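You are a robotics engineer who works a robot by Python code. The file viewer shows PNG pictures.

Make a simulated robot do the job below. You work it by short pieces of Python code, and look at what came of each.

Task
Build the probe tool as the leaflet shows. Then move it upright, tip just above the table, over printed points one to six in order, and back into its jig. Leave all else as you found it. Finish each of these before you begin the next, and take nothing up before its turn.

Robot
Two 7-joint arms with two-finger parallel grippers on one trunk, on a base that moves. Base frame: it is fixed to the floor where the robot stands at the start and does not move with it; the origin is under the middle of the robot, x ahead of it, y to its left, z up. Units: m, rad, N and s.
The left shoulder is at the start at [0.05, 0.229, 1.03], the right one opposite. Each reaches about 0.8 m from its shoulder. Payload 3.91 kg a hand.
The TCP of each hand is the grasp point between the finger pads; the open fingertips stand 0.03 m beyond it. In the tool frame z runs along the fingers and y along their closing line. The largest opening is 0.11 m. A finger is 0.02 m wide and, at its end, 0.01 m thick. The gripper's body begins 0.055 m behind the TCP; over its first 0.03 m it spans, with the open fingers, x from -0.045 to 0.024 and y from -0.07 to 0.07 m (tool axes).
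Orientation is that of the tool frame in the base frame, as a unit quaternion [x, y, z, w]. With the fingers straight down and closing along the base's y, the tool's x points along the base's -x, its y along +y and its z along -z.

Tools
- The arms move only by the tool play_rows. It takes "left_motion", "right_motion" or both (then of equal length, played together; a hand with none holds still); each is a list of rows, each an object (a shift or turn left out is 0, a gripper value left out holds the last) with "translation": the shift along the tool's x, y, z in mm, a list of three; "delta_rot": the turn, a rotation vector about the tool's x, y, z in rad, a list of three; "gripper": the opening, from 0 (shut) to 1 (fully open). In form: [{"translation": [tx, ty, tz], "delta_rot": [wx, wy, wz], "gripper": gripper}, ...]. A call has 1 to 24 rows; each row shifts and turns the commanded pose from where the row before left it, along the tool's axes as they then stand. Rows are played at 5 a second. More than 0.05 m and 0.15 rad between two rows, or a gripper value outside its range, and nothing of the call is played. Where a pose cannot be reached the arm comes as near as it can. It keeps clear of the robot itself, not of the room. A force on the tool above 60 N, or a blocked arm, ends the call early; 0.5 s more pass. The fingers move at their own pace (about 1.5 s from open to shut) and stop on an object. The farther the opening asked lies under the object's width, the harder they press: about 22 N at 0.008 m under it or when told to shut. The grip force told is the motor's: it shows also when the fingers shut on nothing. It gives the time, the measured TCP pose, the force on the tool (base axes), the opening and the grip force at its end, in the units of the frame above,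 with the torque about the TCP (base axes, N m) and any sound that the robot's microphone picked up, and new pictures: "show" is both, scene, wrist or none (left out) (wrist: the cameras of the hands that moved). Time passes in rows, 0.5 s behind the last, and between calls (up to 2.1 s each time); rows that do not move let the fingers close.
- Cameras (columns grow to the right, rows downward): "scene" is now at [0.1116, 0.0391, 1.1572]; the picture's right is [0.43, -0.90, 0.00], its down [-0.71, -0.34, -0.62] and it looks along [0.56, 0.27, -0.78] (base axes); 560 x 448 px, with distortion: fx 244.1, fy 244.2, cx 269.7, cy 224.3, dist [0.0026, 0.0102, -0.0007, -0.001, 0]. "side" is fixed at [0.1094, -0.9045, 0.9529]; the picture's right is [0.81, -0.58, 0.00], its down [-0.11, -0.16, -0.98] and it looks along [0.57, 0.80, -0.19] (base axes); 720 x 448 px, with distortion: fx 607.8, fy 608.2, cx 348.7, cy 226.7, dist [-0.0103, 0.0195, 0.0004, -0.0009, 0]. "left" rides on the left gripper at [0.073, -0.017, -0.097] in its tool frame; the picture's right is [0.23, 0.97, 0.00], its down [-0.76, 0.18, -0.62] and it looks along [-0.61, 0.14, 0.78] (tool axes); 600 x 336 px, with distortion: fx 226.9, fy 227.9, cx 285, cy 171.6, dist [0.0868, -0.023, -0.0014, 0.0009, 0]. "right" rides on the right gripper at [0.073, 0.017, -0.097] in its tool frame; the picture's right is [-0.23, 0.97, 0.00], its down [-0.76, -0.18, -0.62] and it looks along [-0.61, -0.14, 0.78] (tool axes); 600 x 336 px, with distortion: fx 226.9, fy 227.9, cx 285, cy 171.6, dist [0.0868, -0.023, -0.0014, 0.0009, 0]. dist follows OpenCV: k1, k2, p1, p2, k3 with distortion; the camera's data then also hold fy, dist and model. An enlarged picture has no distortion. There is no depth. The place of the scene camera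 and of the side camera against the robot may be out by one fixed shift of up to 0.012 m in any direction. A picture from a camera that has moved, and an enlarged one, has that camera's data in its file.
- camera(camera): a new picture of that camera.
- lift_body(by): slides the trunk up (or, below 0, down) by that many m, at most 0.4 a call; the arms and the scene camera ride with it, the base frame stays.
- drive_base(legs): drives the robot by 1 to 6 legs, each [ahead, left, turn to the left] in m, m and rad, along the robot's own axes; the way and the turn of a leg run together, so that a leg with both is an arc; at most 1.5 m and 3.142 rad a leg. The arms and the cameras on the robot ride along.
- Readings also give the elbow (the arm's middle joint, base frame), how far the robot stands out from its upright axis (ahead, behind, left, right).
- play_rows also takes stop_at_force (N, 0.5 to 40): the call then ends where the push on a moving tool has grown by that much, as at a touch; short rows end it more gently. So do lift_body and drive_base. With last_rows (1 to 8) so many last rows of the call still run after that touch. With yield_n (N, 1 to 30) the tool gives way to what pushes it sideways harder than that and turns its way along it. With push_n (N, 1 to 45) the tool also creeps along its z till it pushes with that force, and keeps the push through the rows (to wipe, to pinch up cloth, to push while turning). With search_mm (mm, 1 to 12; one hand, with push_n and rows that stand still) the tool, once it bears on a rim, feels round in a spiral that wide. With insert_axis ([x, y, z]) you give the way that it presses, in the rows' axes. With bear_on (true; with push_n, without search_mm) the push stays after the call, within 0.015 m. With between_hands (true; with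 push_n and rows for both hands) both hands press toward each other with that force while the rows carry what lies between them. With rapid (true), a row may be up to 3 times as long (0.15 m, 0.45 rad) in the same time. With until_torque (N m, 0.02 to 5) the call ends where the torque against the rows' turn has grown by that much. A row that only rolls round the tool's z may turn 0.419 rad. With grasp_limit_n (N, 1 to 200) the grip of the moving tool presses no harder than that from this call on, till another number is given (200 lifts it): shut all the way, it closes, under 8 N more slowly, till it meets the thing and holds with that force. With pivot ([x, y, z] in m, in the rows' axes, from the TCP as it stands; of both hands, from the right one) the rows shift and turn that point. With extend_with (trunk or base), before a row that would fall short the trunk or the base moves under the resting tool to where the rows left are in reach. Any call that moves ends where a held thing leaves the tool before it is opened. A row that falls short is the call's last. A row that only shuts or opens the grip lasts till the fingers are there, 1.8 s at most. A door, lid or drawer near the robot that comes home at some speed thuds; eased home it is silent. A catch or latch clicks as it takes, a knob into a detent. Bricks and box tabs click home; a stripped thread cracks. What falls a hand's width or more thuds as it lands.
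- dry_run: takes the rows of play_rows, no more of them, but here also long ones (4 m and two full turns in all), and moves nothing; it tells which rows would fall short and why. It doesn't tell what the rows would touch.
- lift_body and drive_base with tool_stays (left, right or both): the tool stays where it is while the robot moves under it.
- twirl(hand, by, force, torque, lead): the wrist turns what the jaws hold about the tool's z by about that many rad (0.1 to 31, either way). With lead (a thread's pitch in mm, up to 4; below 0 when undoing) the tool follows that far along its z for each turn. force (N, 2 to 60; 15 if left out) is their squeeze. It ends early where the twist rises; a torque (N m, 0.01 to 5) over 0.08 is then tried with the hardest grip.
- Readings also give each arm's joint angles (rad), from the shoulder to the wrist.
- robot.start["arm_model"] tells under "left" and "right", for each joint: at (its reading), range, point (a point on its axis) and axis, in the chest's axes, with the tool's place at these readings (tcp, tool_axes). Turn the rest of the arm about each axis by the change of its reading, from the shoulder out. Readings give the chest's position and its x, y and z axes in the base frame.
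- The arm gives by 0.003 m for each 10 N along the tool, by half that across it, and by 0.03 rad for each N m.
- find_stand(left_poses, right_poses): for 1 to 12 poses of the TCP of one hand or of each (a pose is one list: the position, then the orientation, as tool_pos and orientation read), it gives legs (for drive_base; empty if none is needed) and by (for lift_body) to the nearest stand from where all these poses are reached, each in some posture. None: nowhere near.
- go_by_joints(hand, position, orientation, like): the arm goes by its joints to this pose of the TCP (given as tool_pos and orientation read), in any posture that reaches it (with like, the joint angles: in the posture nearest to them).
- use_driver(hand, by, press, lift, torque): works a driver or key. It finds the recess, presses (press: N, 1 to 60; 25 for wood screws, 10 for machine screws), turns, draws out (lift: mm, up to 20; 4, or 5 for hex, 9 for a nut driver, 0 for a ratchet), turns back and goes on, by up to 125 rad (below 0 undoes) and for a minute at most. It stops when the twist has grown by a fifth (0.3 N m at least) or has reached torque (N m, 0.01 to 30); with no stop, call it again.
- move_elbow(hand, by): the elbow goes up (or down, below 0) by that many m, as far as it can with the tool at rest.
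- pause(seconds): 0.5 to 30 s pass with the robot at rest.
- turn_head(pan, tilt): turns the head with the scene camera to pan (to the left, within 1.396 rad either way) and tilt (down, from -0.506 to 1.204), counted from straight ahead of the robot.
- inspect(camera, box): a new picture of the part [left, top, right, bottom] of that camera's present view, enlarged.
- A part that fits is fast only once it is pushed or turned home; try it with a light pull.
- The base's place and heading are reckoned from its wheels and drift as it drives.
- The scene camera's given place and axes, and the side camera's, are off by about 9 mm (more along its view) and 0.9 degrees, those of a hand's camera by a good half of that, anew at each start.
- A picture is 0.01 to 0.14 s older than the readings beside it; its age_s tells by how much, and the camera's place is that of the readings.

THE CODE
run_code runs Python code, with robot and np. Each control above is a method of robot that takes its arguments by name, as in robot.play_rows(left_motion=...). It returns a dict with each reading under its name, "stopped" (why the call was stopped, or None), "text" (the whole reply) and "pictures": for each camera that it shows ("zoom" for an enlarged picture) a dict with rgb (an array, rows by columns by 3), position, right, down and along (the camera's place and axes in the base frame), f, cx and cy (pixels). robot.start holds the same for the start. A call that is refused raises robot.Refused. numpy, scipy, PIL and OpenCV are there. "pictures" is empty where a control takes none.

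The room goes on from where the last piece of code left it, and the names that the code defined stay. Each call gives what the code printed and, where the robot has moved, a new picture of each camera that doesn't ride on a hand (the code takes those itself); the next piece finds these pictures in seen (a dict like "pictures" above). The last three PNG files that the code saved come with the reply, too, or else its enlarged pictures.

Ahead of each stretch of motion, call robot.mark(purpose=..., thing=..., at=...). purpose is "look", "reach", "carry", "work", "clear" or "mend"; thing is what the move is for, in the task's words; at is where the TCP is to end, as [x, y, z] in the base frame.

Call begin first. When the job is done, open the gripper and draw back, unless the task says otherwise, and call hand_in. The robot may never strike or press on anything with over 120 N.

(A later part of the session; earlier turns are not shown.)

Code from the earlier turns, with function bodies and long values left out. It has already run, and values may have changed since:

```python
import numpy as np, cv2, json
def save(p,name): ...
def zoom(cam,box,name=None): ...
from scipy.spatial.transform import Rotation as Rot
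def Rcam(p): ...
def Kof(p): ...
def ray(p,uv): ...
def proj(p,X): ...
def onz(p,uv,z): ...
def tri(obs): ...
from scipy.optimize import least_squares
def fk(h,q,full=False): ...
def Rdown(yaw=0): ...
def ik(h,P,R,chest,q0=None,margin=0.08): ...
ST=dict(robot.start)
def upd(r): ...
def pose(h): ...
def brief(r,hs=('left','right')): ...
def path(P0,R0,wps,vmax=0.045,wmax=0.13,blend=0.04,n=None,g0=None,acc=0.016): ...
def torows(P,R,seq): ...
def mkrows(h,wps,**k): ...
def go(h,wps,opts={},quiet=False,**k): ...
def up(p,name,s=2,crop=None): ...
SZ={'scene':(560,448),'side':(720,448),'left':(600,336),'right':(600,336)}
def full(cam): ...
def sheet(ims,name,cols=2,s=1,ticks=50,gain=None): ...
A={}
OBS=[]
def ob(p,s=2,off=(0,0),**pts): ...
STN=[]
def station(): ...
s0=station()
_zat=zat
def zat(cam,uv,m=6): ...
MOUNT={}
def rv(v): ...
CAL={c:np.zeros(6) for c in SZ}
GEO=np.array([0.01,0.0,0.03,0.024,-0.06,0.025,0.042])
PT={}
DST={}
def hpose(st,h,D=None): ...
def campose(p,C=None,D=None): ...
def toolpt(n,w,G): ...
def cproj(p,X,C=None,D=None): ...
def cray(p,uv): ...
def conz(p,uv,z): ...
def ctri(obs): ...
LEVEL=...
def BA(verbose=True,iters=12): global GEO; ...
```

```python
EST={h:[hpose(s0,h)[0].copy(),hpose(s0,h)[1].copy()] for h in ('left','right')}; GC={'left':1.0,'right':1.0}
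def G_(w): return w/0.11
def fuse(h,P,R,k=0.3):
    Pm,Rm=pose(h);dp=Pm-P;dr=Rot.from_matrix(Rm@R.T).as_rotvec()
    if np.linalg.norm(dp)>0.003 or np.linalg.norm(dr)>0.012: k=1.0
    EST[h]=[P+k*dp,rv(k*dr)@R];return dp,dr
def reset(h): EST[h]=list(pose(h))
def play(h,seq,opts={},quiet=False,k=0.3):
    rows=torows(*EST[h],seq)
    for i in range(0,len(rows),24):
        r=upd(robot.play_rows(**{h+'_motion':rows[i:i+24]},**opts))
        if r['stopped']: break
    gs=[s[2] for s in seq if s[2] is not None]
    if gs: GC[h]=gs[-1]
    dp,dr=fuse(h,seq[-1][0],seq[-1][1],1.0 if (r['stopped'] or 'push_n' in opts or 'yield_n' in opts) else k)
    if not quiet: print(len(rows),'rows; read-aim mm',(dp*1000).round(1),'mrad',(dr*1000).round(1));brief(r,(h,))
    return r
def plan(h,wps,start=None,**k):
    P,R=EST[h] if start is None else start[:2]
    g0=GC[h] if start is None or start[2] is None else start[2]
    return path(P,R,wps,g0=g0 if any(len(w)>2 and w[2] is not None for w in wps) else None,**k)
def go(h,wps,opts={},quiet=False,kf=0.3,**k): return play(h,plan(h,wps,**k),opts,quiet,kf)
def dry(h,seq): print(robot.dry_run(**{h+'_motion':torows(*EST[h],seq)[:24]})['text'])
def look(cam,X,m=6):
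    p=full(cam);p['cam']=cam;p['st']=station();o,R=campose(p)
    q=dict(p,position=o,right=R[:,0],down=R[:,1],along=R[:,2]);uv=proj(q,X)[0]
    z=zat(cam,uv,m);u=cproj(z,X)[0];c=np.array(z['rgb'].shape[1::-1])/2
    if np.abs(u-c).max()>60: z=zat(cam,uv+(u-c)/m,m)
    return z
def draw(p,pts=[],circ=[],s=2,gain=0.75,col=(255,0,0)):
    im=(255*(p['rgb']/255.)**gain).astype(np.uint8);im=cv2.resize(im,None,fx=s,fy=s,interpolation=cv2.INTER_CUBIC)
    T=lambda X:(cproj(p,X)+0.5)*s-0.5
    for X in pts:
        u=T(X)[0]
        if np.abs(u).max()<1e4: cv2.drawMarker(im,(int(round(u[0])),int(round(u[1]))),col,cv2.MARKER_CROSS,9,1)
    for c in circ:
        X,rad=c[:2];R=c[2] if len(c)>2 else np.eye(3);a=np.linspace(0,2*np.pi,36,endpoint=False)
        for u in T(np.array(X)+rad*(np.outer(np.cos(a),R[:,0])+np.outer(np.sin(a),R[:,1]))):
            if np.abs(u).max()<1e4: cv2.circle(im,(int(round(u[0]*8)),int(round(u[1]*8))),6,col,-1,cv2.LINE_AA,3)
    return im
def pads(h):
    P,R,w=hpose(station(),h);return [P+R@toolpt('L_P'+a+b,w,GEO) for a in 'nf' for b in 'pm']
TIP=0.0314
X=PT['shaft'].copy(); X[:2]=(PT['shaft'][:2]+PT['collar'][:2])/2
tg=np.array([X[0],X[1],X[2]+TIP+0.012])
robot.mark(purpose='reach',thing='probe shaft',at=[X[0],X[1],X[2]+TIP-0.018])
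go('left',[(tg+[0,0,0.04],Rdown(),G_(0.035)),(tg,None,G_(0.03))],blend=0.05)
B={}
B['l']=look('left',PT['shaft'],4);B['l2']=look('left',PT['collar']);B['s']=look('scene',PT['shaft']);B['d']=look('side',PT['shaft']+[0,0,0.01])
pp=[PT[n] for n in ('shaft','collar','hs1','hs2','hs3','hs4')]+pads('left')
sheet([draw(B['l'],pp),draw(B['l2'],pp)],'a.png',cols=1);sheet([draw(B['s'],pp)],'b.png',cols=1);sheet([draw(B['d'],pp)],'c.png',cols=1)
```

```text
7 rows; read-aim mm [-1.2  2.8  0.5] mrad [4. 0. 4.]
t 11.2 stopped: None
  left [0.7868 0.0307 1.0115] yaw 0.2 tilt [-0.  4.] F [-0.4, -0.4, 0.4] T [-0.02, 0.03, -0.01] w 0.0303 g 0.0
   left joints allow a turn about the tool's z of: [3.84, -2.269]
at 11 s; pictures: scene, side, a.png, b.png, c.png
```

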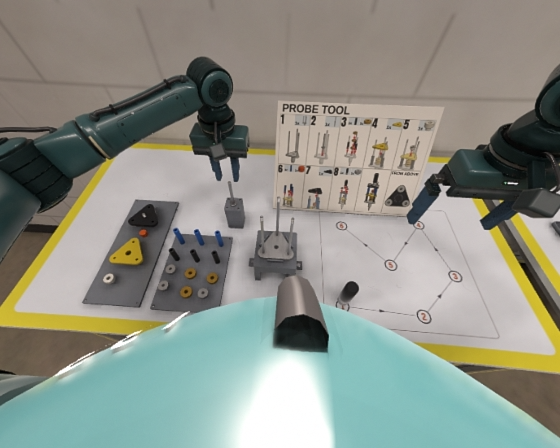

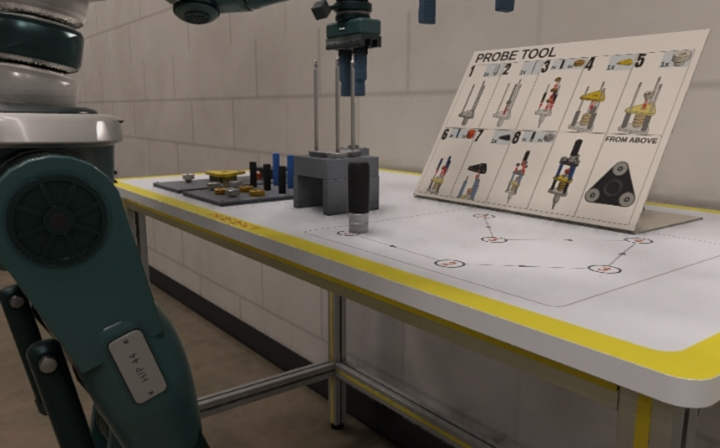

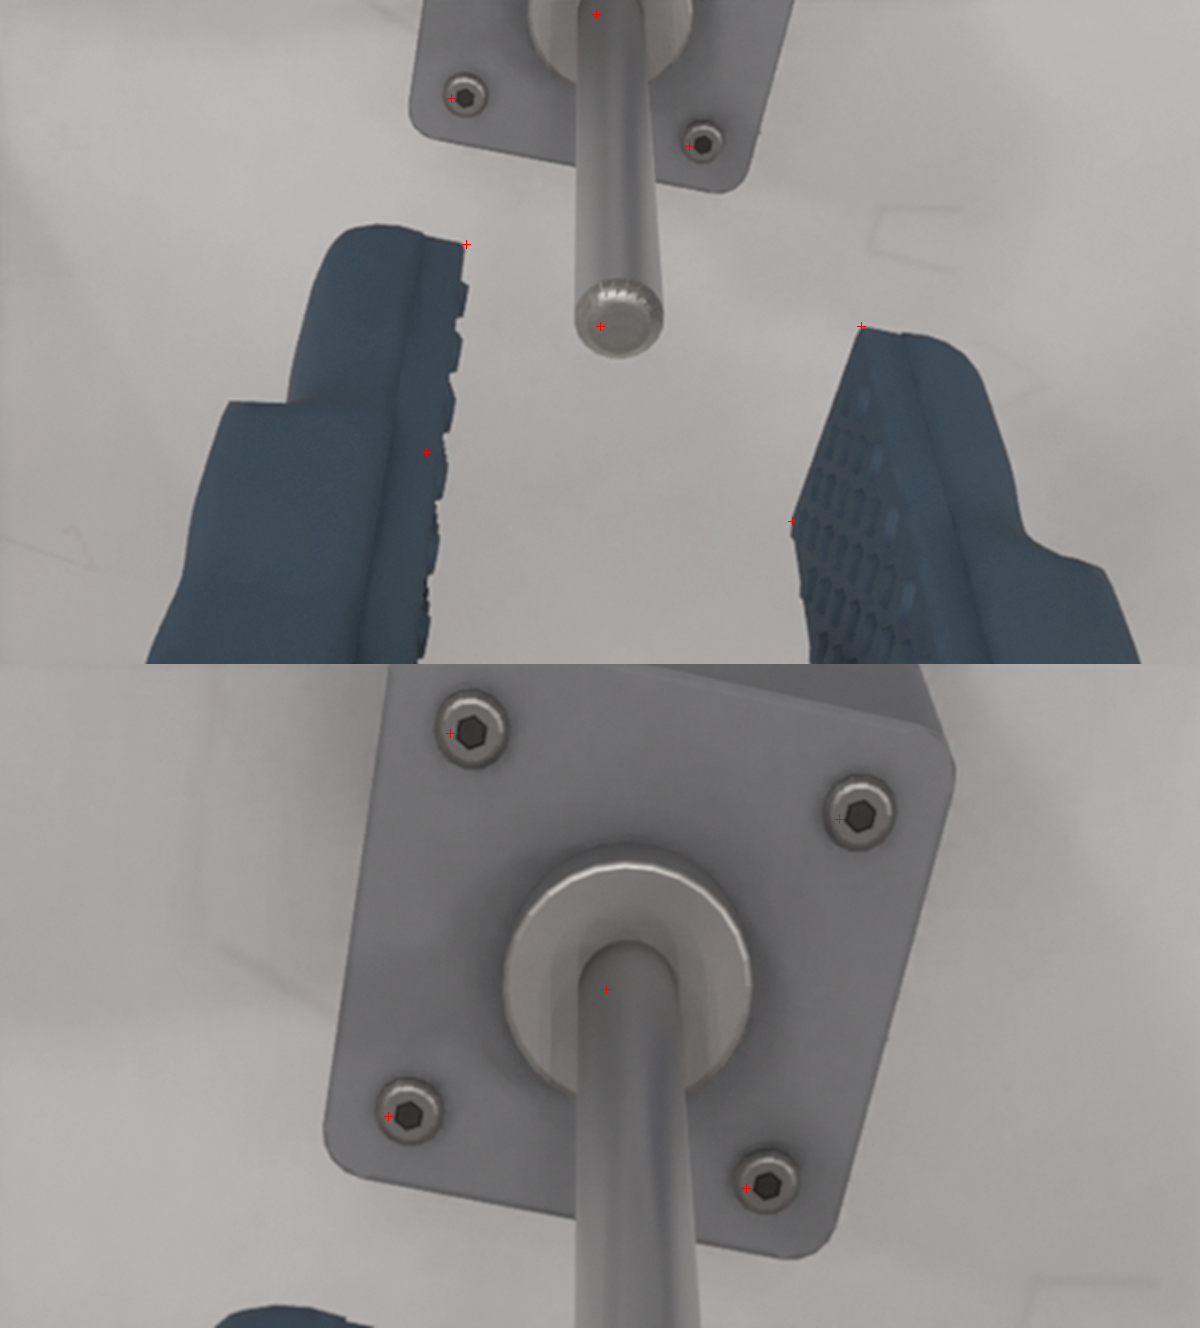

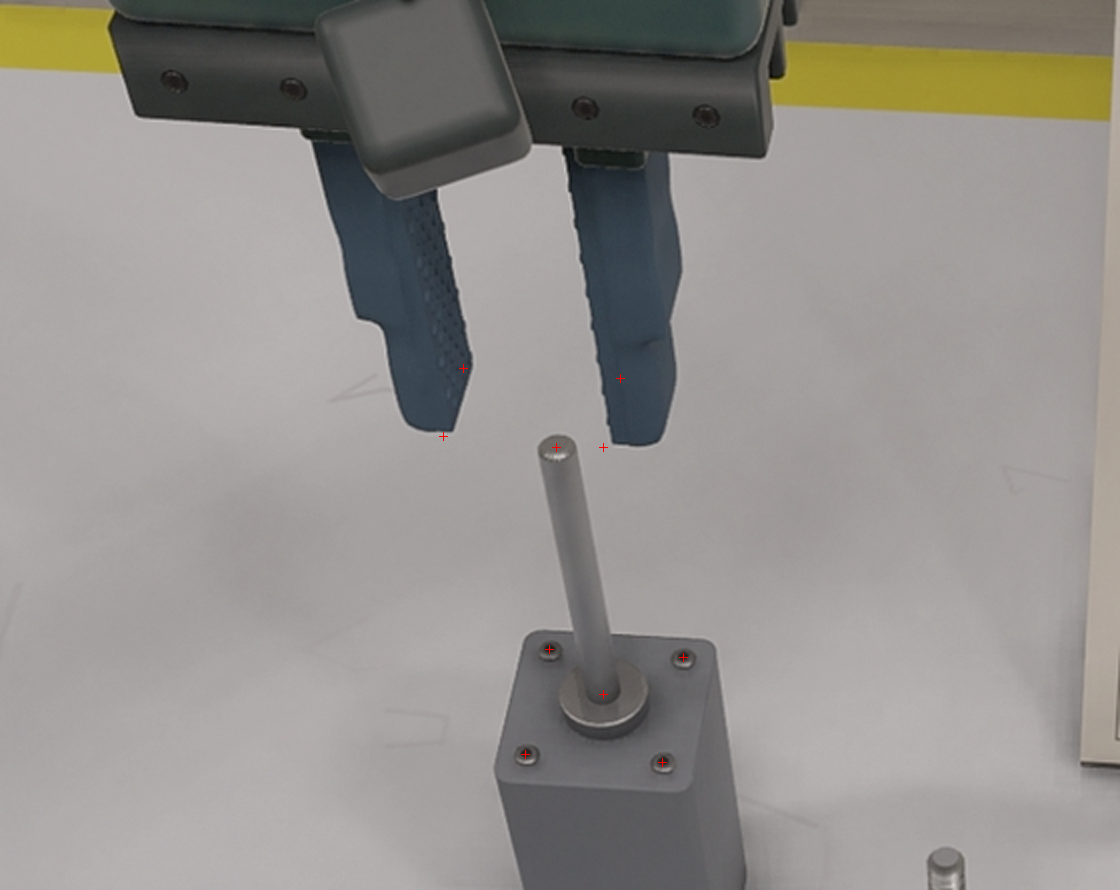

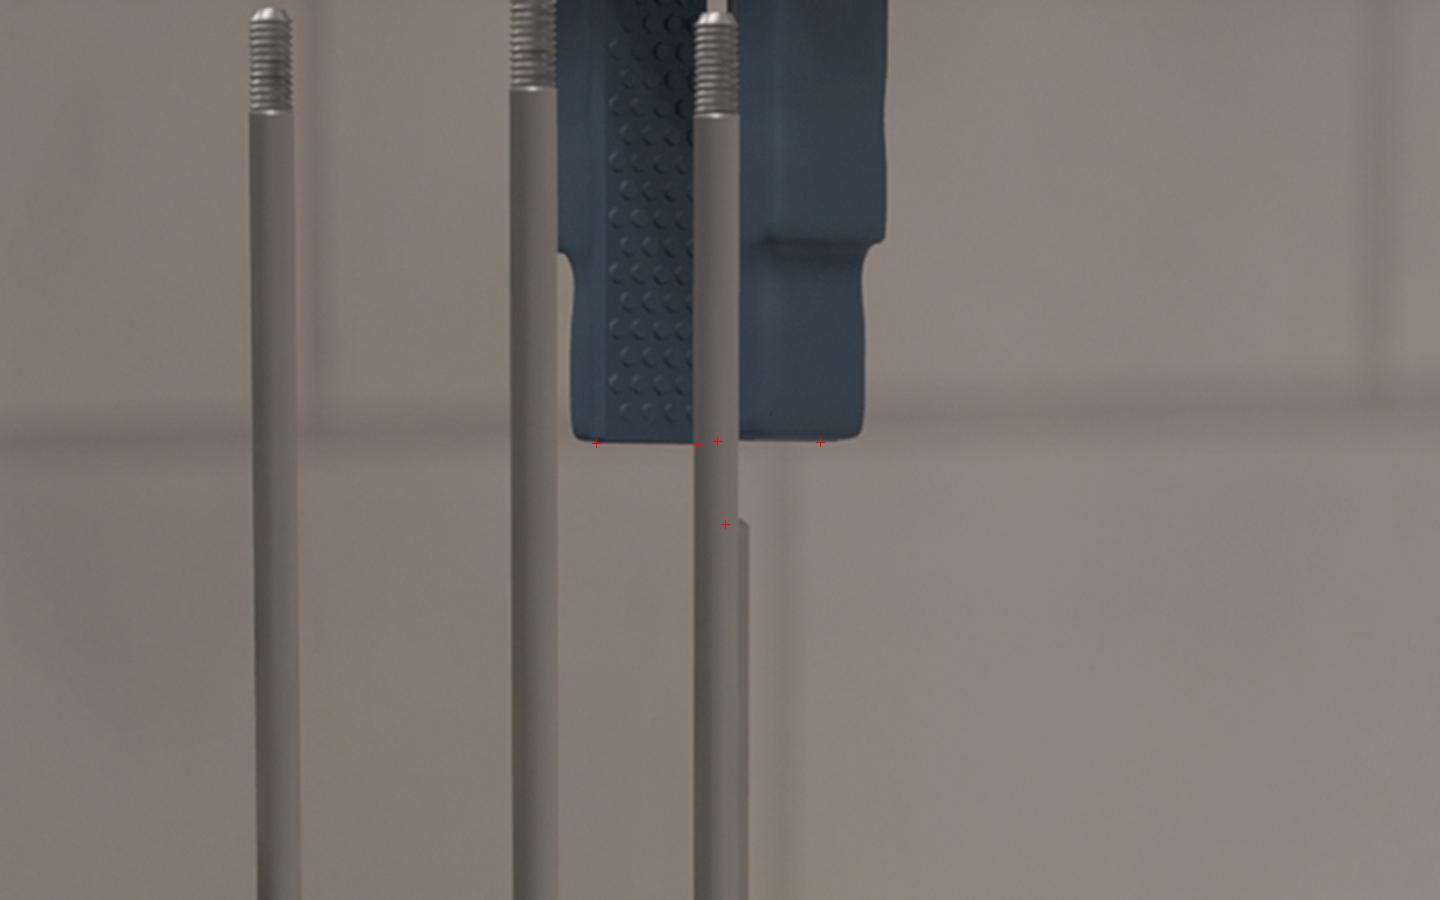

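```python
ob(B['l'],2,hs1=(465,98),hs4=(703,145),shaft=(618.5,324),L_Pnm=(466,244),L_Pnp=(862,326),L_Pfp=(790,533))
ob(B['l2'],2,(0,664),hs2=(471.5,732.5),hs3=(861,816.5),hs1=(408.5,1116),hs4=(767,1186),collar=(627.5,987))
ob(B['s'],2,L_Sop=(174,82),L_Sip=(293,89),L_Sim=(585,108),L_Som=(706,116),L_Pnp=(453,431),L_Pfp=(473,366),L_Pnm=(612,444),hs4=(549.5,649),hs1=(683.5,656.5),hs3=(525.5,754),hs2=(662.5,762),shaft=(556.5,446))
ob(B['d'],2,L_Pnp=(605,442),rodL=(270,8),rodB=(715,12))
BA(iters=5)
print(hpose(station(),'left')[0],hpose(station(),'left')[1],PT['shaft'],PT['collar'],PT['hole'],PT['rodL'],PT['rodR'],PT['rodB'])
```

```text
2 rms 0.47106259331672884 [('left', 0, 'hole', array([ 1. , -2.6])), ('side', 0, 'hole', array([ 4.1, -0.6])), ('left', 1, 'L_Pfp', array([ 0.5, -2.7]))]
scene [-6.17 -1.34 26.21  0.17 10.47 -2.59]
side [ 5.52  0.9   5.08  1.35 -0.29  3.32]
left [-0.19 -3.49 -2.91 -3.37 -0.89  5.08]
right [-0.97 -2.19  0.91  1.37 -2.25 -4.48]
geo [  9.7403   0.9512  31.4438  23.3058 -62.9138  25.2451  46.0187]
(0, 'left') [-0.5  0.5  0.  -0.9  0.  -0.4]
(0, 'right') [ 0.2  0.3 -0.1  0.1 -0.   1. ]
(0, 'scene') [ 0.  -0.   0.1  0.2  0.2 -0.4]
(1, 'left') [ 0.3 -0.8 -0.  -0.5 -0.  -0.6]
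(1, 'scene') [-0.   0.  -0.  -0.2 -0.   0.3]
[0.7871 0.0299 1.0115] [[-1.     -0.0034 -0.    ]
 [-0.0034  1.      0.0035]
 [-0.      0.0035 -1.    ]] [0.7879 0.0287 0.9676] [0.7875 0.0286 0.8902] [ 0.661  -0.0991  0.8915] [ 0.6431 -0.0702  1.0324] [ 0.6445 -0.1289  1.0323] [ 0.6947 -0.098   1.0322]
at 11 s; pictures: none, as the robot has not moved
```

```python
def vis(h): 
    P,R,_=hpose(station(),h);EST[h]=[P.copy(),R.copy()]
vis('left')
tg=np.array([0.7877,0.0287,0.9676+TIP-0.018])
seq=plan('left',[(tg,Rdown(),G_(0.016))],vmax=0.012,acc=0.008)+[(tg,Rdown(),0.0)]
play('left',seq)
B['l']=look('left',PT['shaft']-[0,0,0.03],4);B['s']=look('scene',PT['shaft']-[0,0,0.02])
pp=[PT[n] for n in ('shaft','collar','hs1','hs2','hs3','hs4')]+pads('left')
sheet([draw(B['l'],pp)],'a.png',cols=1);sheet([draw(B['s'],pp)],'b.png',cols=1)
```

```text
5 rows; read-aim mm [ 0.4 -1.9  0.5] mrad [2. 2. 0.]
t 12.9 stopped: None
  left [0.7881 0.0268 0.9815] yaw -0.0 tilt [-2.  2.] F [-0.3, 1.2, 0.0] T [0.09, 0.0, -0.03] w 0.0069 g 21.7
   left joints allow a turn about the tool's z of: [3.84, -2.443]
at 13 s; pictures: scene, side, a.png, b.png
```

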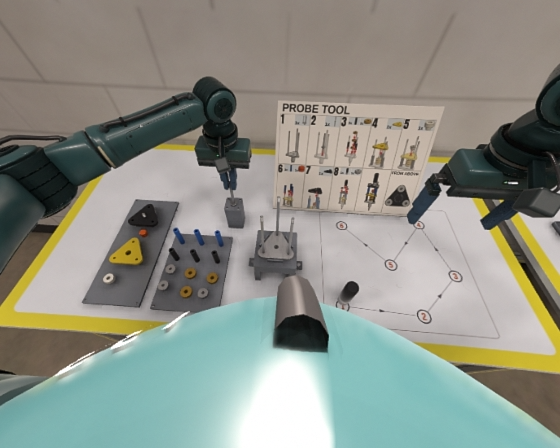

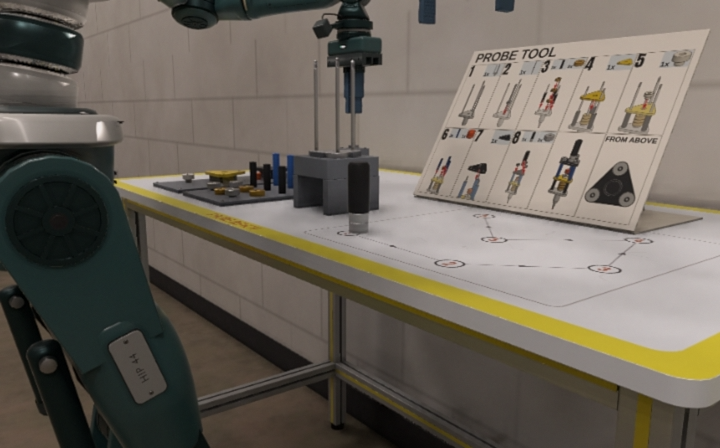

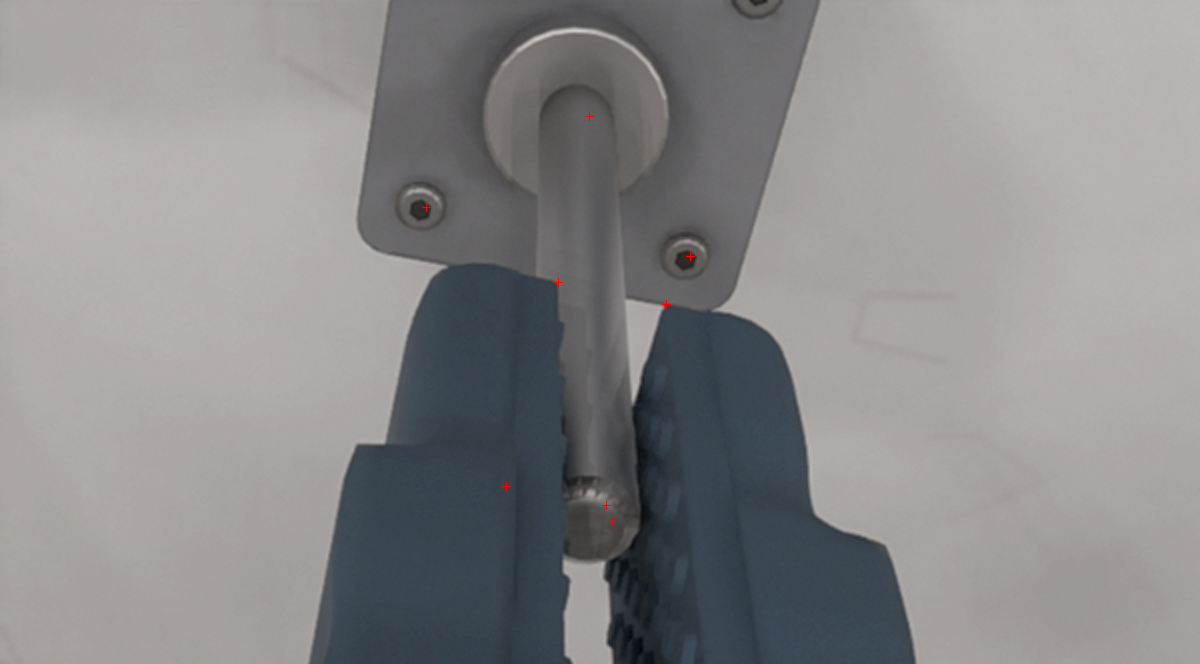

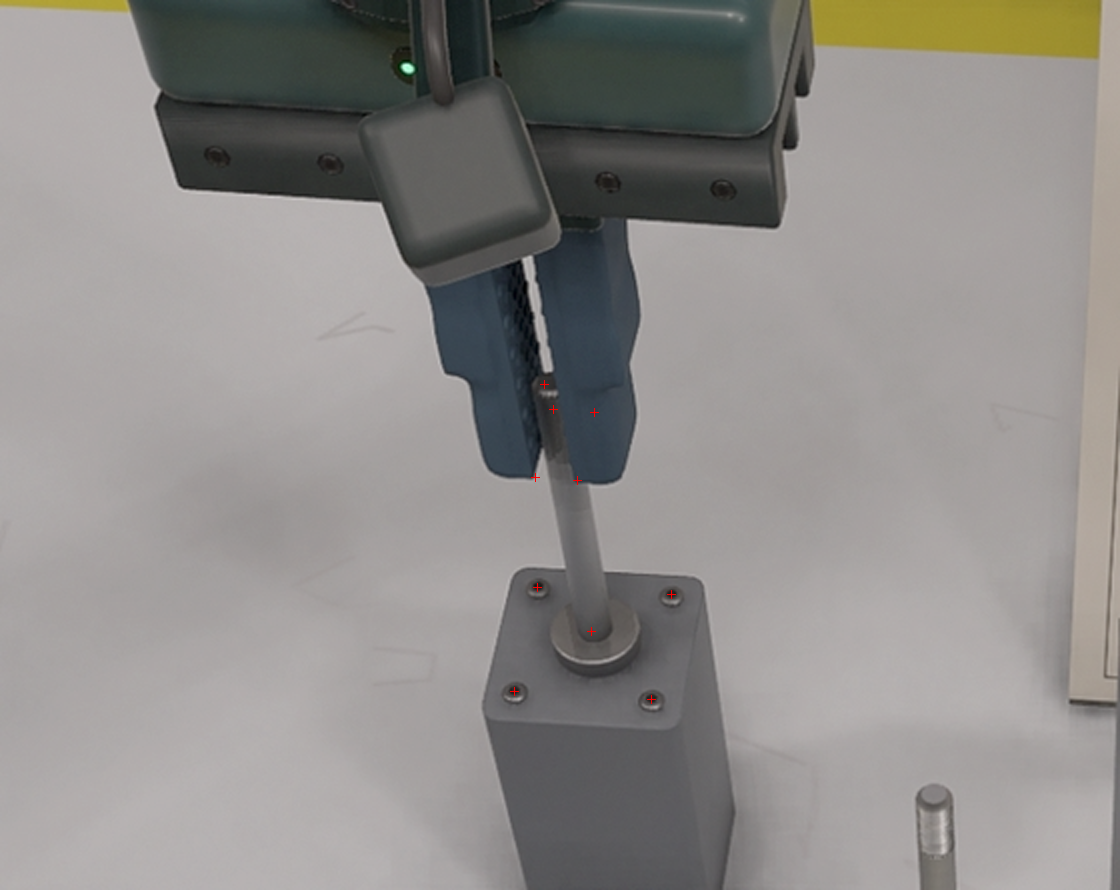

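```python
ob(B['l'],2,hs1=(420,210),hs4=(685,260))
ob(B['s'],2,L_Sop=(217,157),L_Sip=(330,164),L_Sim=(608,182),L_Som=(722,189),hs4=(537.5,587),hs1=(671.5,594.5),hs3=(514.5,691),hs2=(651.5,699))
BA(False,iters=4); P,R,_=hpose(station(),'left'); print(P,R[:,2],EST['left'][0])
vis('left')
CEN=(PT['rodL']+PT['rodR']+PT['rodB'])/3; print(CEN,PT['hole'])
def settle(seq,n=1): return seq+[seq[-1]]*n
zt=P[2]+0.105
robot.mark(purpose='carry',thing='probe shaft',at=[CEN[0],CEN[1],P[2]+0.0065])
seq=plan('left',[([P[0],P[1],zt+0.008],Rdown()),([CEN[0]+0.033,CEN[1]+0.058,zt+0.008],),([CEN[0],CEN[1],zt],)],blend=[0.015,0.03],vmax=0.03,acc=0.008)
play('left',settle(seq),k=0)
B['l']=look('left',PT['hole']+[0,0,0.01],6);B['s']=look('scene',PT['hole']+[0,0,0.02]);B['d']=look('side',PT['hole']+[0,0,0.03])
pp=[PT[n] for n in ('hole','rodL','rodR','rodB')]+[[CEN[0],CEN[1],z] for z in (0.9,0.91,0.92,0.93)]
sheet([draw(B['l'],pp)],'a.png',cols=1);sheet([draw(B['s'],pp)],'b.png',cols=1);sheet([draw(B['d'],pp)],'c.png',cols=1)
```

```text
[0.7878 0.0272 0.9811] [-0.0017  0.0019 -1.    ] [0.7878 0.0281 0.9811]
[ 0.6609 -0.0992  1.0324] [ 0.6612 -0.0992  0.8917]
15 rows; read-aim mm [-1.2  2.4  0.6] mrad [-6. -2.  0.]
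t 16.2 stopped: None
  left [ 0.6597 -0.0968  1.0867] yaw -0.0 tilt [ 2. -6.] F [-0.3, -0.2, -1.0] T [0.0, 0.04, -0.05] w 0.0069 g 22.5
   left joints allow a turn about the tool's z of: [4.363, -1.571]
at 16 s; pictures: scene, side, a.png, b.png, c.png
```

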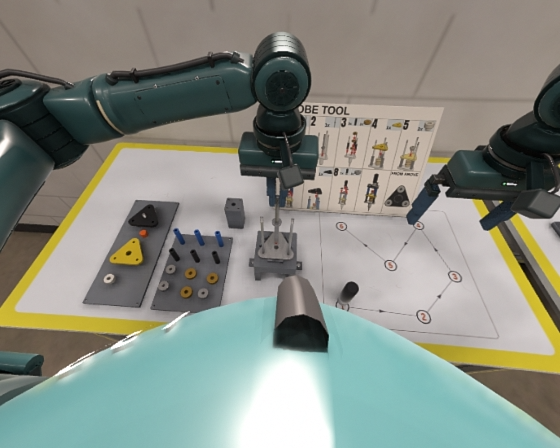

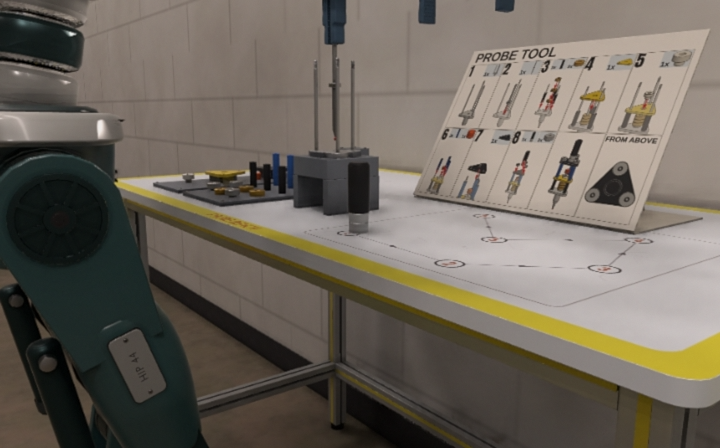

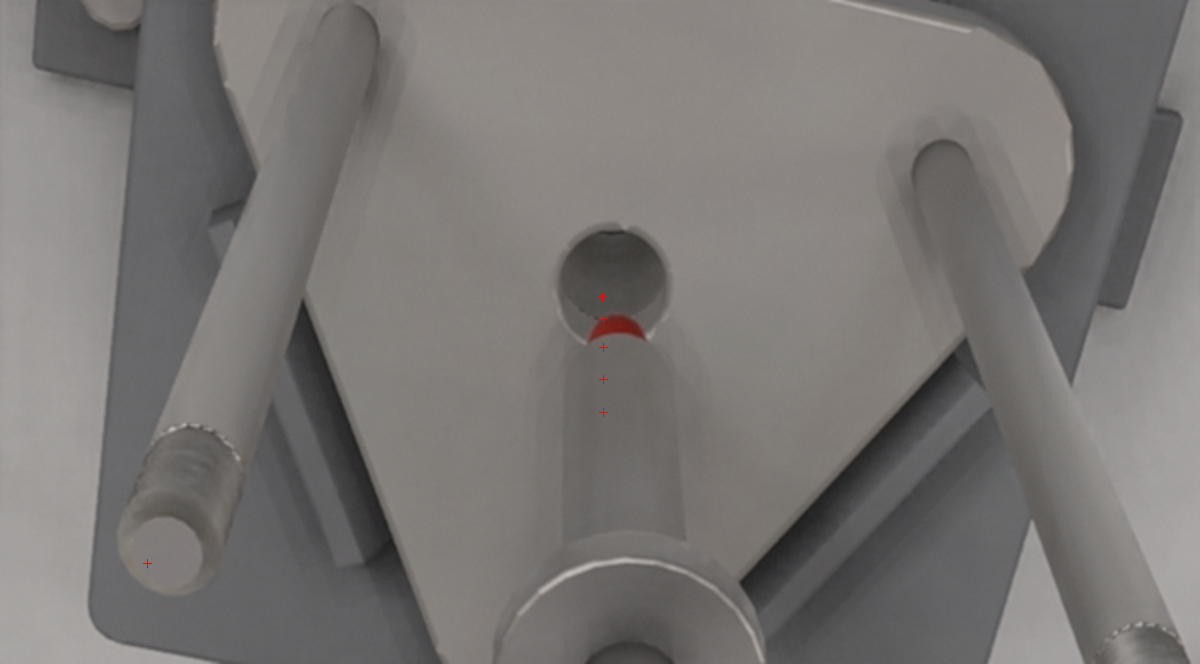

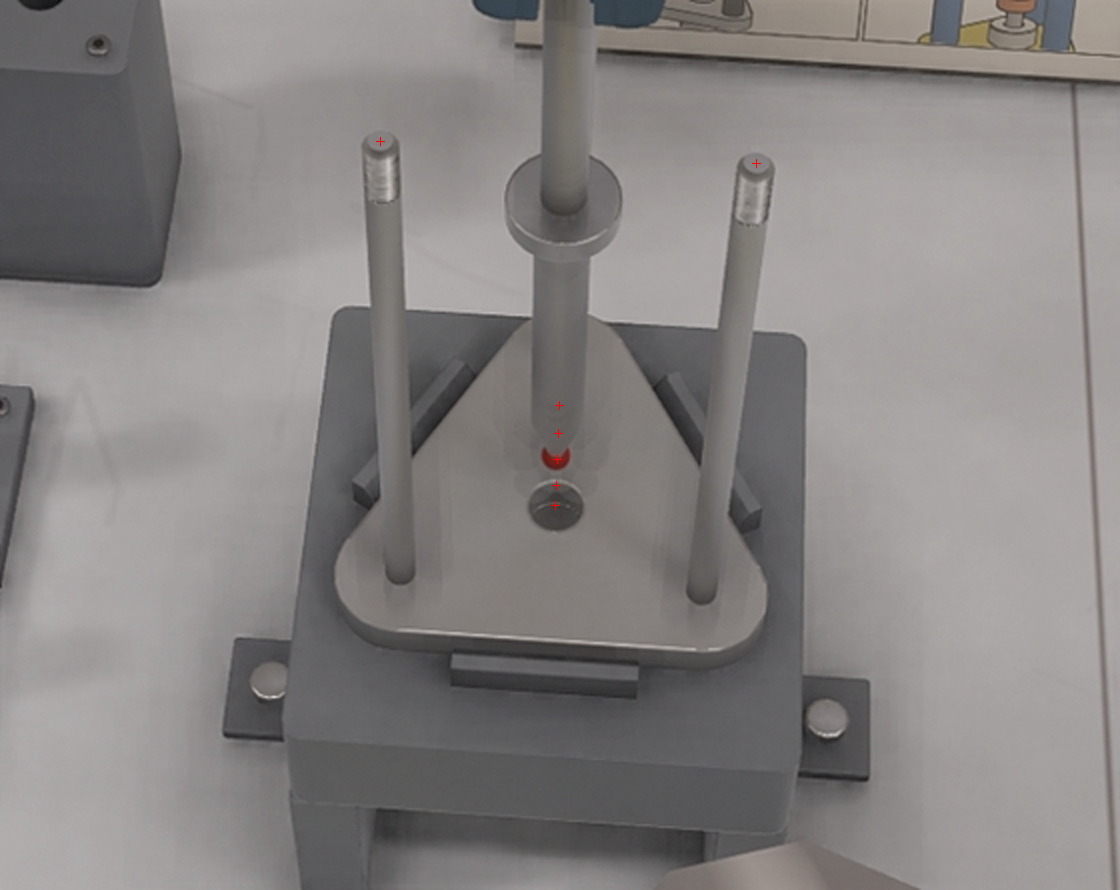

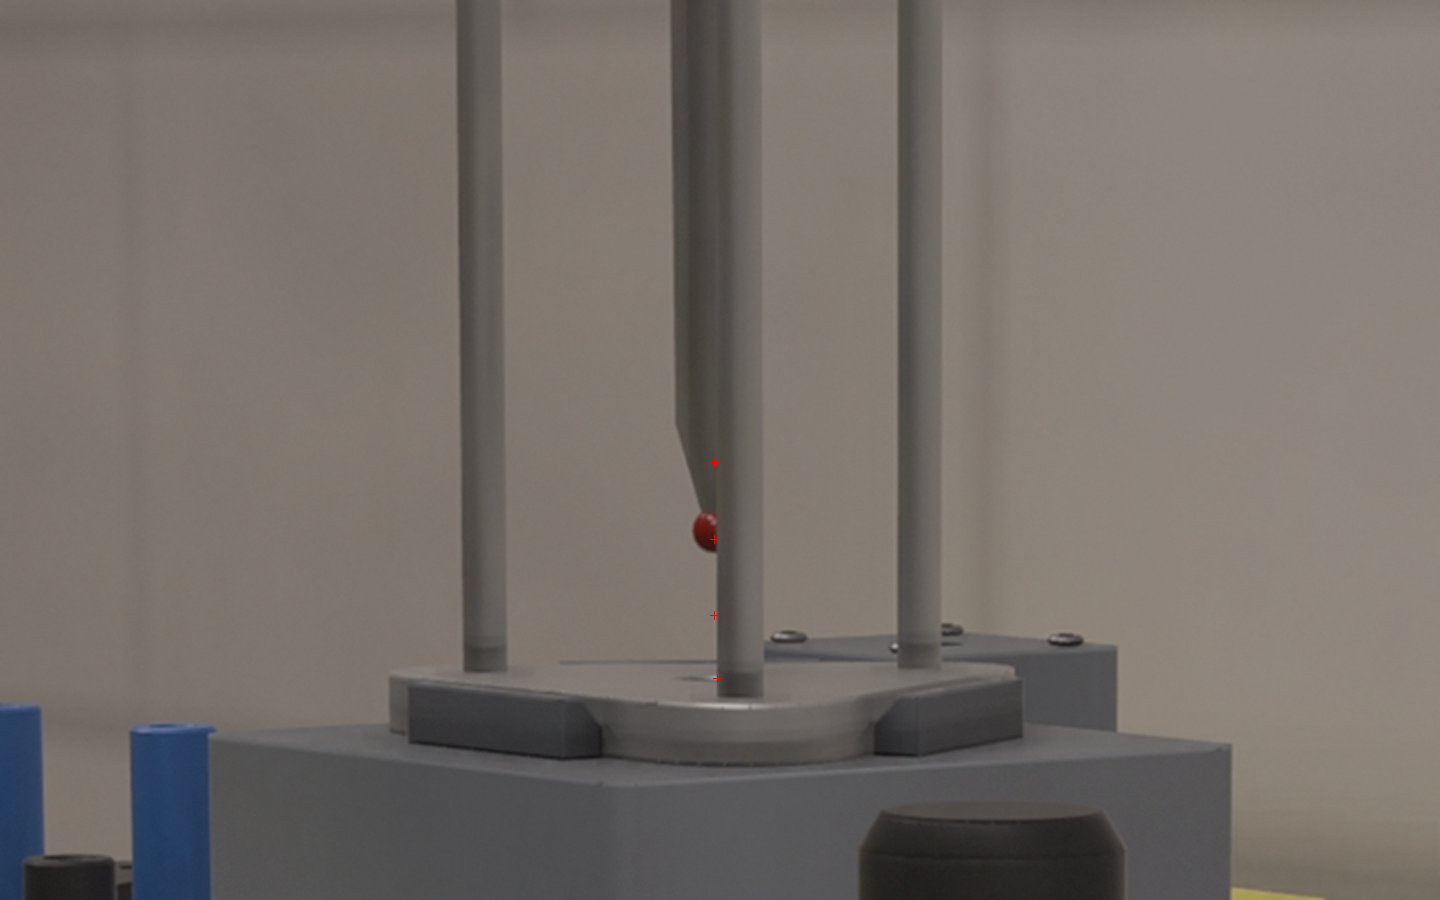

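```python
def px(u,s=2,off=(0,0)): return (np.array(u,float)-off+0.5)/s-0.5
print('ball',ctri([(B['s'],px((555.5,455.5))),(B['d'],px((713,531.5))),(B['l'],px((617,345)))]))
print('collar',ctri([(B['s'],px((563.5,200.5))),(B['l'],px((629,692)))]))
P=EST['left'][0].copy()
seq=plan('left',[(P+[0,-0.0003,-0.0997],)],vmax=0.01,acc=0.005)
r=play('left',seq,dict(stop_at_force=5),k=0)
B['d']=look('side',PT['hole']+[0,0,0.03]);sheet([draw(B['d'],[PT['hole']],s=1)],'c.png',cols=1)
```

```text
ball (array([ 0.6607, -0.0985,  0.911 ]), array([0.4712, 0.3759, 0.8191]))
collar (array([ 0.6586, -0.0982,  0.9992]), array([0.4376, 0.4376]))
12 rows; read-aim mm [0.6 2.6 1.6] mrad [-6.  0.  0.]
t 20.6 stopped: None
  left [ 0.6615 -0.0969  0.988 ] yaw -0.0 tilt [ 0. -6.] F [-0.4, 0.0, 1.2] T [0.04, 0.07, 0.02] w 0.0069 g 22.0
   left joints allow a turn about the tool's z of: [4.363, -1.745]
at 21 s; pictures: scene, side, c.png
```

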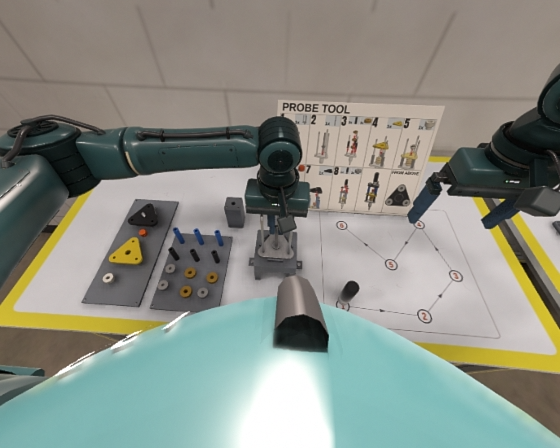

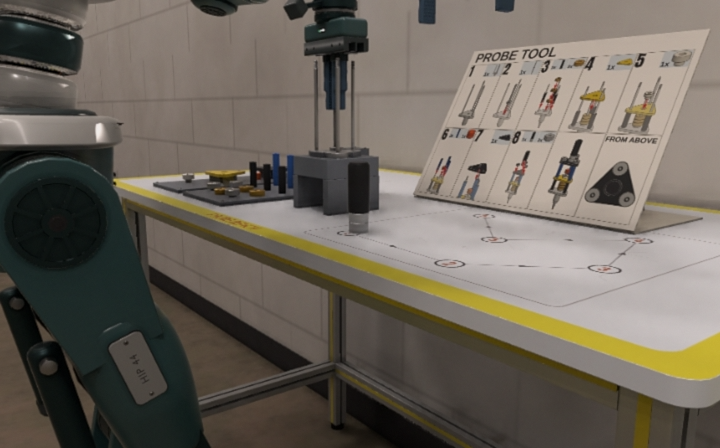

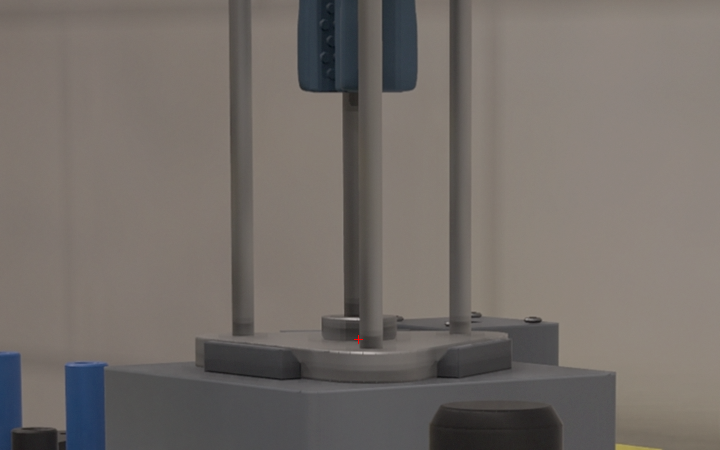

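```python
def release(h,w,n=2):
    P,R=EST[h];return [(P,R,G_(w))]*n
def cyl(p,X0,X1,r,rng=0.003,tol=0.0006,dbg=None):
    """lateral place of a cylinder's axis in picture p: returns normal, offset (m), radius found, strength"""
    X0=np.array(X0,float);X1=np.array(X1,float);o,_=campose(p);ax=(X1-X0)/np.linalg.norm(X1-X0)
    n=np.cross(ax,(X0+X1)/2-o);n/=np.linalg.norm(n)
    s=np.arange(-(r+rng+0.001),r+rng+0.001,0.00005);t=np.linspace(0,1,25)
    G=(X0[None,None]+t[:,None,None]*(X1-X0)+s[None,:,None]*n).reshape(-1,3);uv=cproj(p,G).reshape(len(t),len(s),2).astype(np.float32)
    im=cv2.remap(np.sqrt(p['rgb'].astype(np.float32)),uv[...,0],uv[...,1],cv2.INTER_LINEAR,borderMode=cv2.BORDER_REPLICATE)
    from scipy.ndimage import gaussian_filter1d as gf
    g=np.linalg.norm(gf(gf(im,1.0,axis=0),2.5,axis=1,order=1),axis=2);g=np.sqrt(g).mean(0)**2
    W=s[None,:]-s[:,None];ok=(np.abs(W-2*r)<2*tol)&(np.abs(s[None,:]+s[:,None])/2<rng)
    sc=np.where(ok,np.sqrt(g[:,None]*g[None,:]),0);i,j=np.unravel_index(sc.argmax(),sc.shape)
    return n,(s[i]+s[j])/2,(s[j]-s[i])/2,sc.max()
def cylfit(ps,X,z0,z1,r,name='',**k):
    A_=[];b=[];txt=''
    for p in ps:
        n,d,rr,q=cyl(p,[X[0],X[1],z0],[X[0],X[1],z1],r,**k);A_.append(n[:2]);b.append(d);txt+=' %s d%.2f r%.2f q%.2f;'%(p['cam'],d*1e3,rr*1e3,q)
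    A_=np.array(A_);b=np.array(b);d=np.linalg.lstsq(A_,b,rcond=0.1)[0];print(name,txt,'->',np.array(X[:2])+d,'res',((A_@d-b)*1e3).round(2));return np.array(X[:2])+d
def over(X,z): return np.array([X[0],X[1],z])
P=EST['left'][0].copy()
robot.mark(purpose='clear',thing='probe shaft',at=list(over(P,1.08)))
play('left',release('left',0.02,1),k=0,quiet=True)
X=PT['blk3'];zg=X[2]+TIP-0.014
robot.mark(purpose='reach',thing='black sleeve',at=list(over(X,zg)))
seq=plan('left',[(over(P,1.10),Rdown(),G_(0.02)),([X[0],X[1]-0.01,1.10],None,G_(0.03)),(over(X,zg+0.06),),(over(X,zg+0.018),)],blend=[0.025,0.07,0.03],vmax=0.04,acc=0.012)
play('left',settle(seq),k=0)
B['l']=look('left',X-[0,0,0.01],4);B['s']=look('scene',X);B['d']=look('side',X)
pp=[PT[n] for n in ('blk1','blk2','blk3','blu3','br3')]+pads('left')
sheet([draw(B['l'],pp,s=1.3),draw(B['s'],pp,s=1.3),draw(B['d'],pp,s=1.1)],'a.png',cols=2)
```

```text
15 rows; read-aim mm [-0.1 -2.1 -1.6] mrad [-2. -2. -2.]
t 24.5 stopped: None
  left [0.6487 0.0533 0.8904] yaw -0.1 tilt [ 2. -2.] F [0.3, -0.4, -0.5] T [0.01, 0.0, -0.01] w 0.03 g 0.0
   left joints allow a turn about the tool's z of: [4.189, -1.92]
at 25 s; pictures: scene, side, a.png
```

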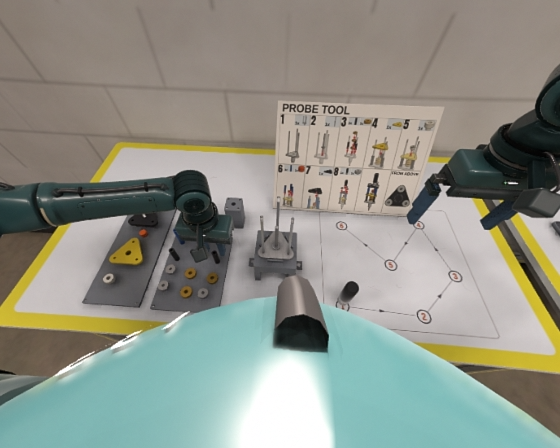

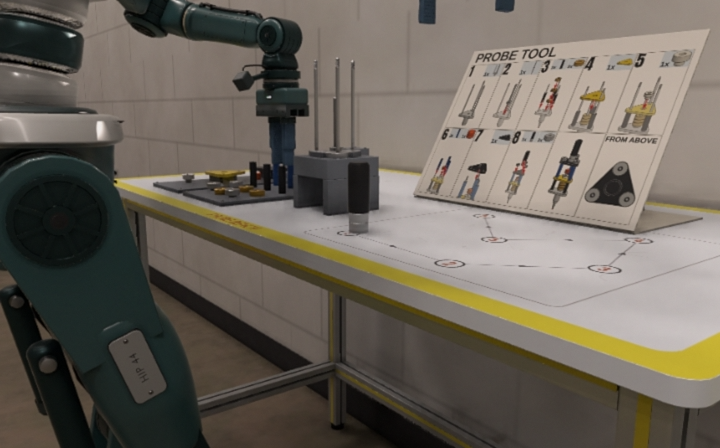

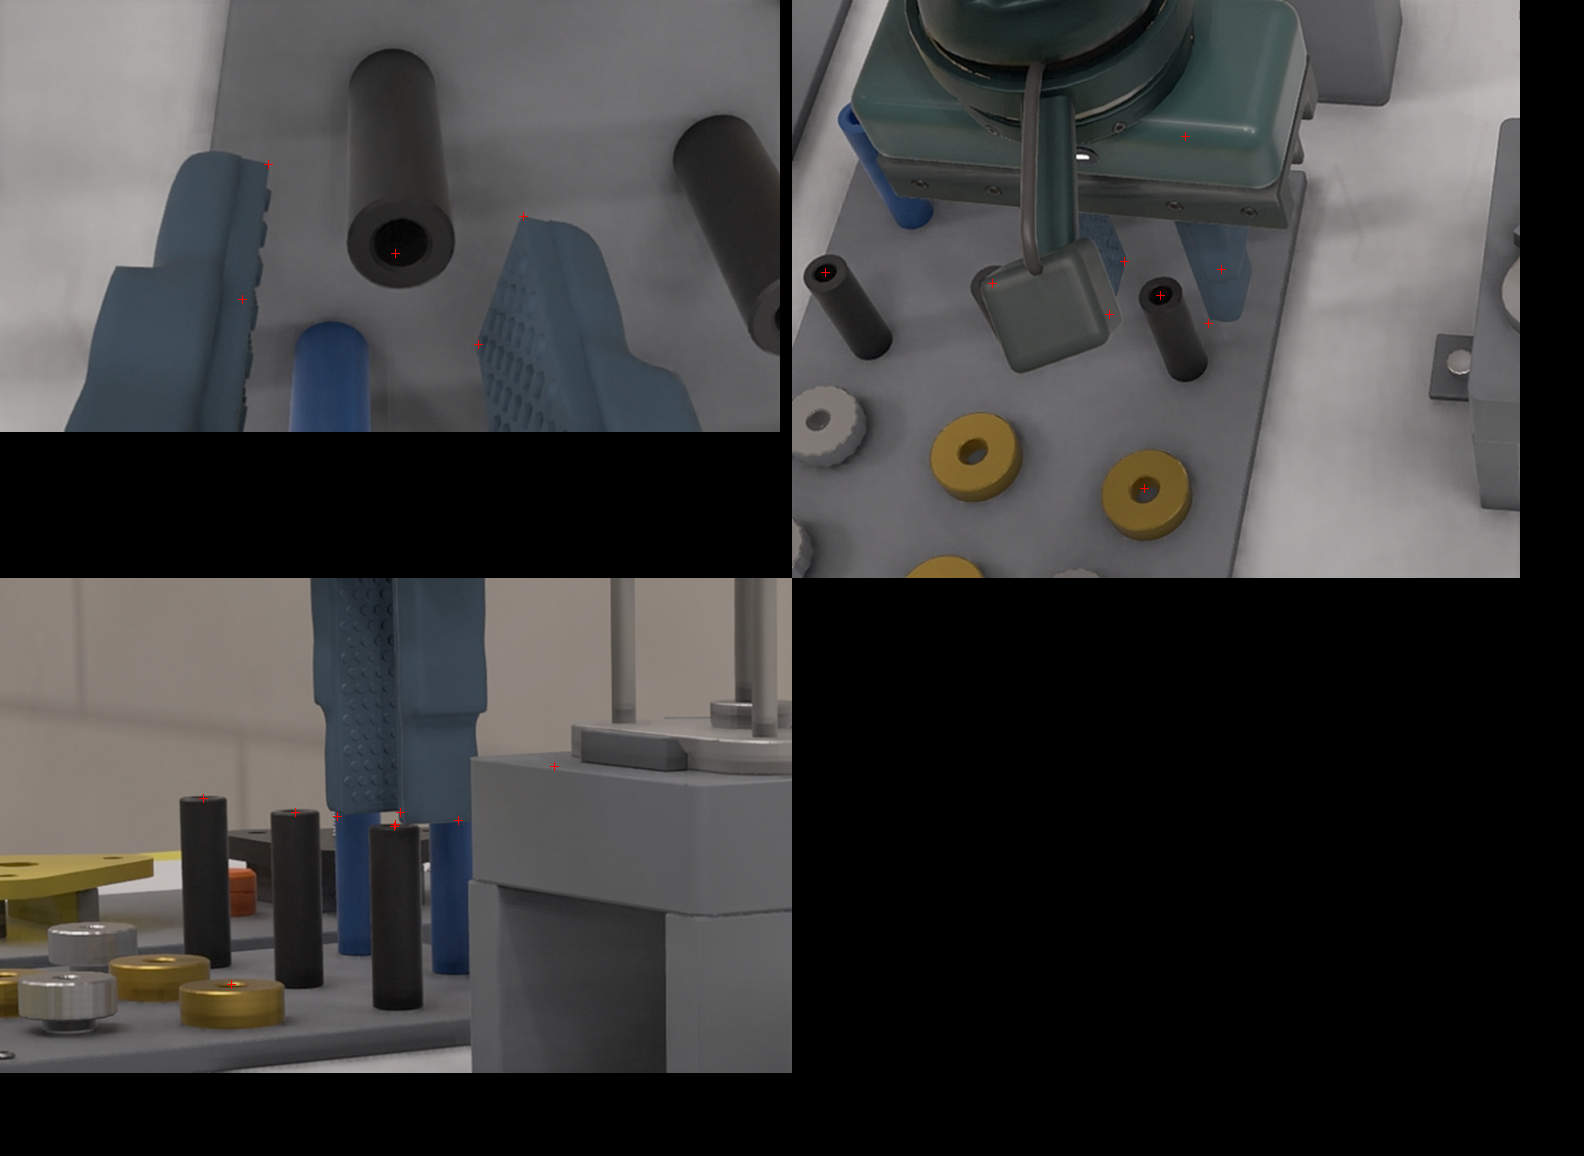

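```python
from scipy.ndimage import gaussian_filter, map_coordinates
def circ(p,X,radii,rng=0.004,arc=None,show=True,dz=None):
    """fit level circles (same centre) at X's height; returns centre. radii: list of r; dz: list of height offsets"""
    im=np.sqrt(p['rgb'].astype(np.float32));gx=np.stack([gaussian_filter(im[...,c],1.2,order=(0,1)) for c in range(3)],-1);gy=np.stack([gaussian_filter(im[...,c],1.2,order=(1,0)) for c in range(3)],-1)
    a=np.linspace(0,2*np.pi,72,endpoint=False) if arc is None else np.radians(np.concatenate([np.linspace(*q,24) for q in arc]))
    U=np.c_[np.cos(a),np.sin(a),0*a];X=np.array(X,float);dz=dz or [0]*len(radii)
    def score(D,rs):
        tot=0
        for r,z in zip(rs,dz):
            base=X+r*U+[0,0,z];t=cproj(p,base+1e-4*np.c_[-U[:,1],U[:,0],0*a])-cproj(p,base);t/=np.linalg.norm(t,axis=1)[:,None]
            uv=cproj(p,(base[None]+D[:,None]).reshape(-1,3)).reshape(len(D),len(a),2).astype(np.float32)
            g=cv2.remap(gx,uv[...,0],uv[...,1],cv2.INTER_LINEAR)*t[None,:,1,None]-cv2.remap(gy,uv[...,0],uv[...,1],cv2.INTER_LINEAR)*t[None,:,0,None]
            tot=tot+np.sqrt(np.linalg.norm(g,axis=2)).mean(1)
        return tot
    d=np.zeros(3);rs=list(radii)
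    for R_,st in ((rng,0.0001),(0.0003,0.00003),(0.0001,0.00002)):
        g=np.arange(-R_,R_+1e-9,st);D=np.array([[x,y,0] for x in g for y in g])+d;s=score(D,rs);d=D[s.argmax()]
        for i in range(len(rs)):
            c=rs[i]+np.arange(-4,5)*0.00004;rs[i]=c[np.argmax([score(d[None],rs[:i]+[q]+rs[i+1:])[0] for q in c])]
    if show: print('circ',p['cam'],'d',(d[:2]*1e3).round(2),'r',(np.array(rs)*1e3).round(2),'q %.2f'%s.max())
    return X+d
def intool(h,X,st=None):
    P,R,_=hpose(station() if st is None else st,h);return R.T@(np.array(X)-P)
X=PT['blk3']
C=circ(B['l'],X,[0.0035,0.007]);print(intool('left',C)*1000)
print(circ(A['s_tray'],PT['br3'],[0.0045,0.013],rng=0.001),circ(A['s_tray'],PT['blk3'],[0.0035,0.007],rng=0.001),circ(A['s_tray'],PT['nut3'],[0.0035,0.012],rng=0.001))
sheet([draw(B['l'],[C],[(C,0.0035),(C,0.007)],s=1.3)],'a.png',cols=1)
```

```text
circ left d [-1.64  0.37] r [3.42 6.88] q 2.16
[ 1.6109  2.5136 33.7757]
circ scene d [-0.24 -0.36] r [ 4.74 13.48] q 2.14
circ scene d [-0.1  -0.05] r [3.5  6.96] q 2.46
circ scene d [-0.25  0.01] r [ 3.9 12.2] q 2.04
[0.599  0.0565 0.817 ] [0.6487 0.0553 0.8566] [0.5573 0.0689 0.8209]
at 25 s; pictures: a.png
```

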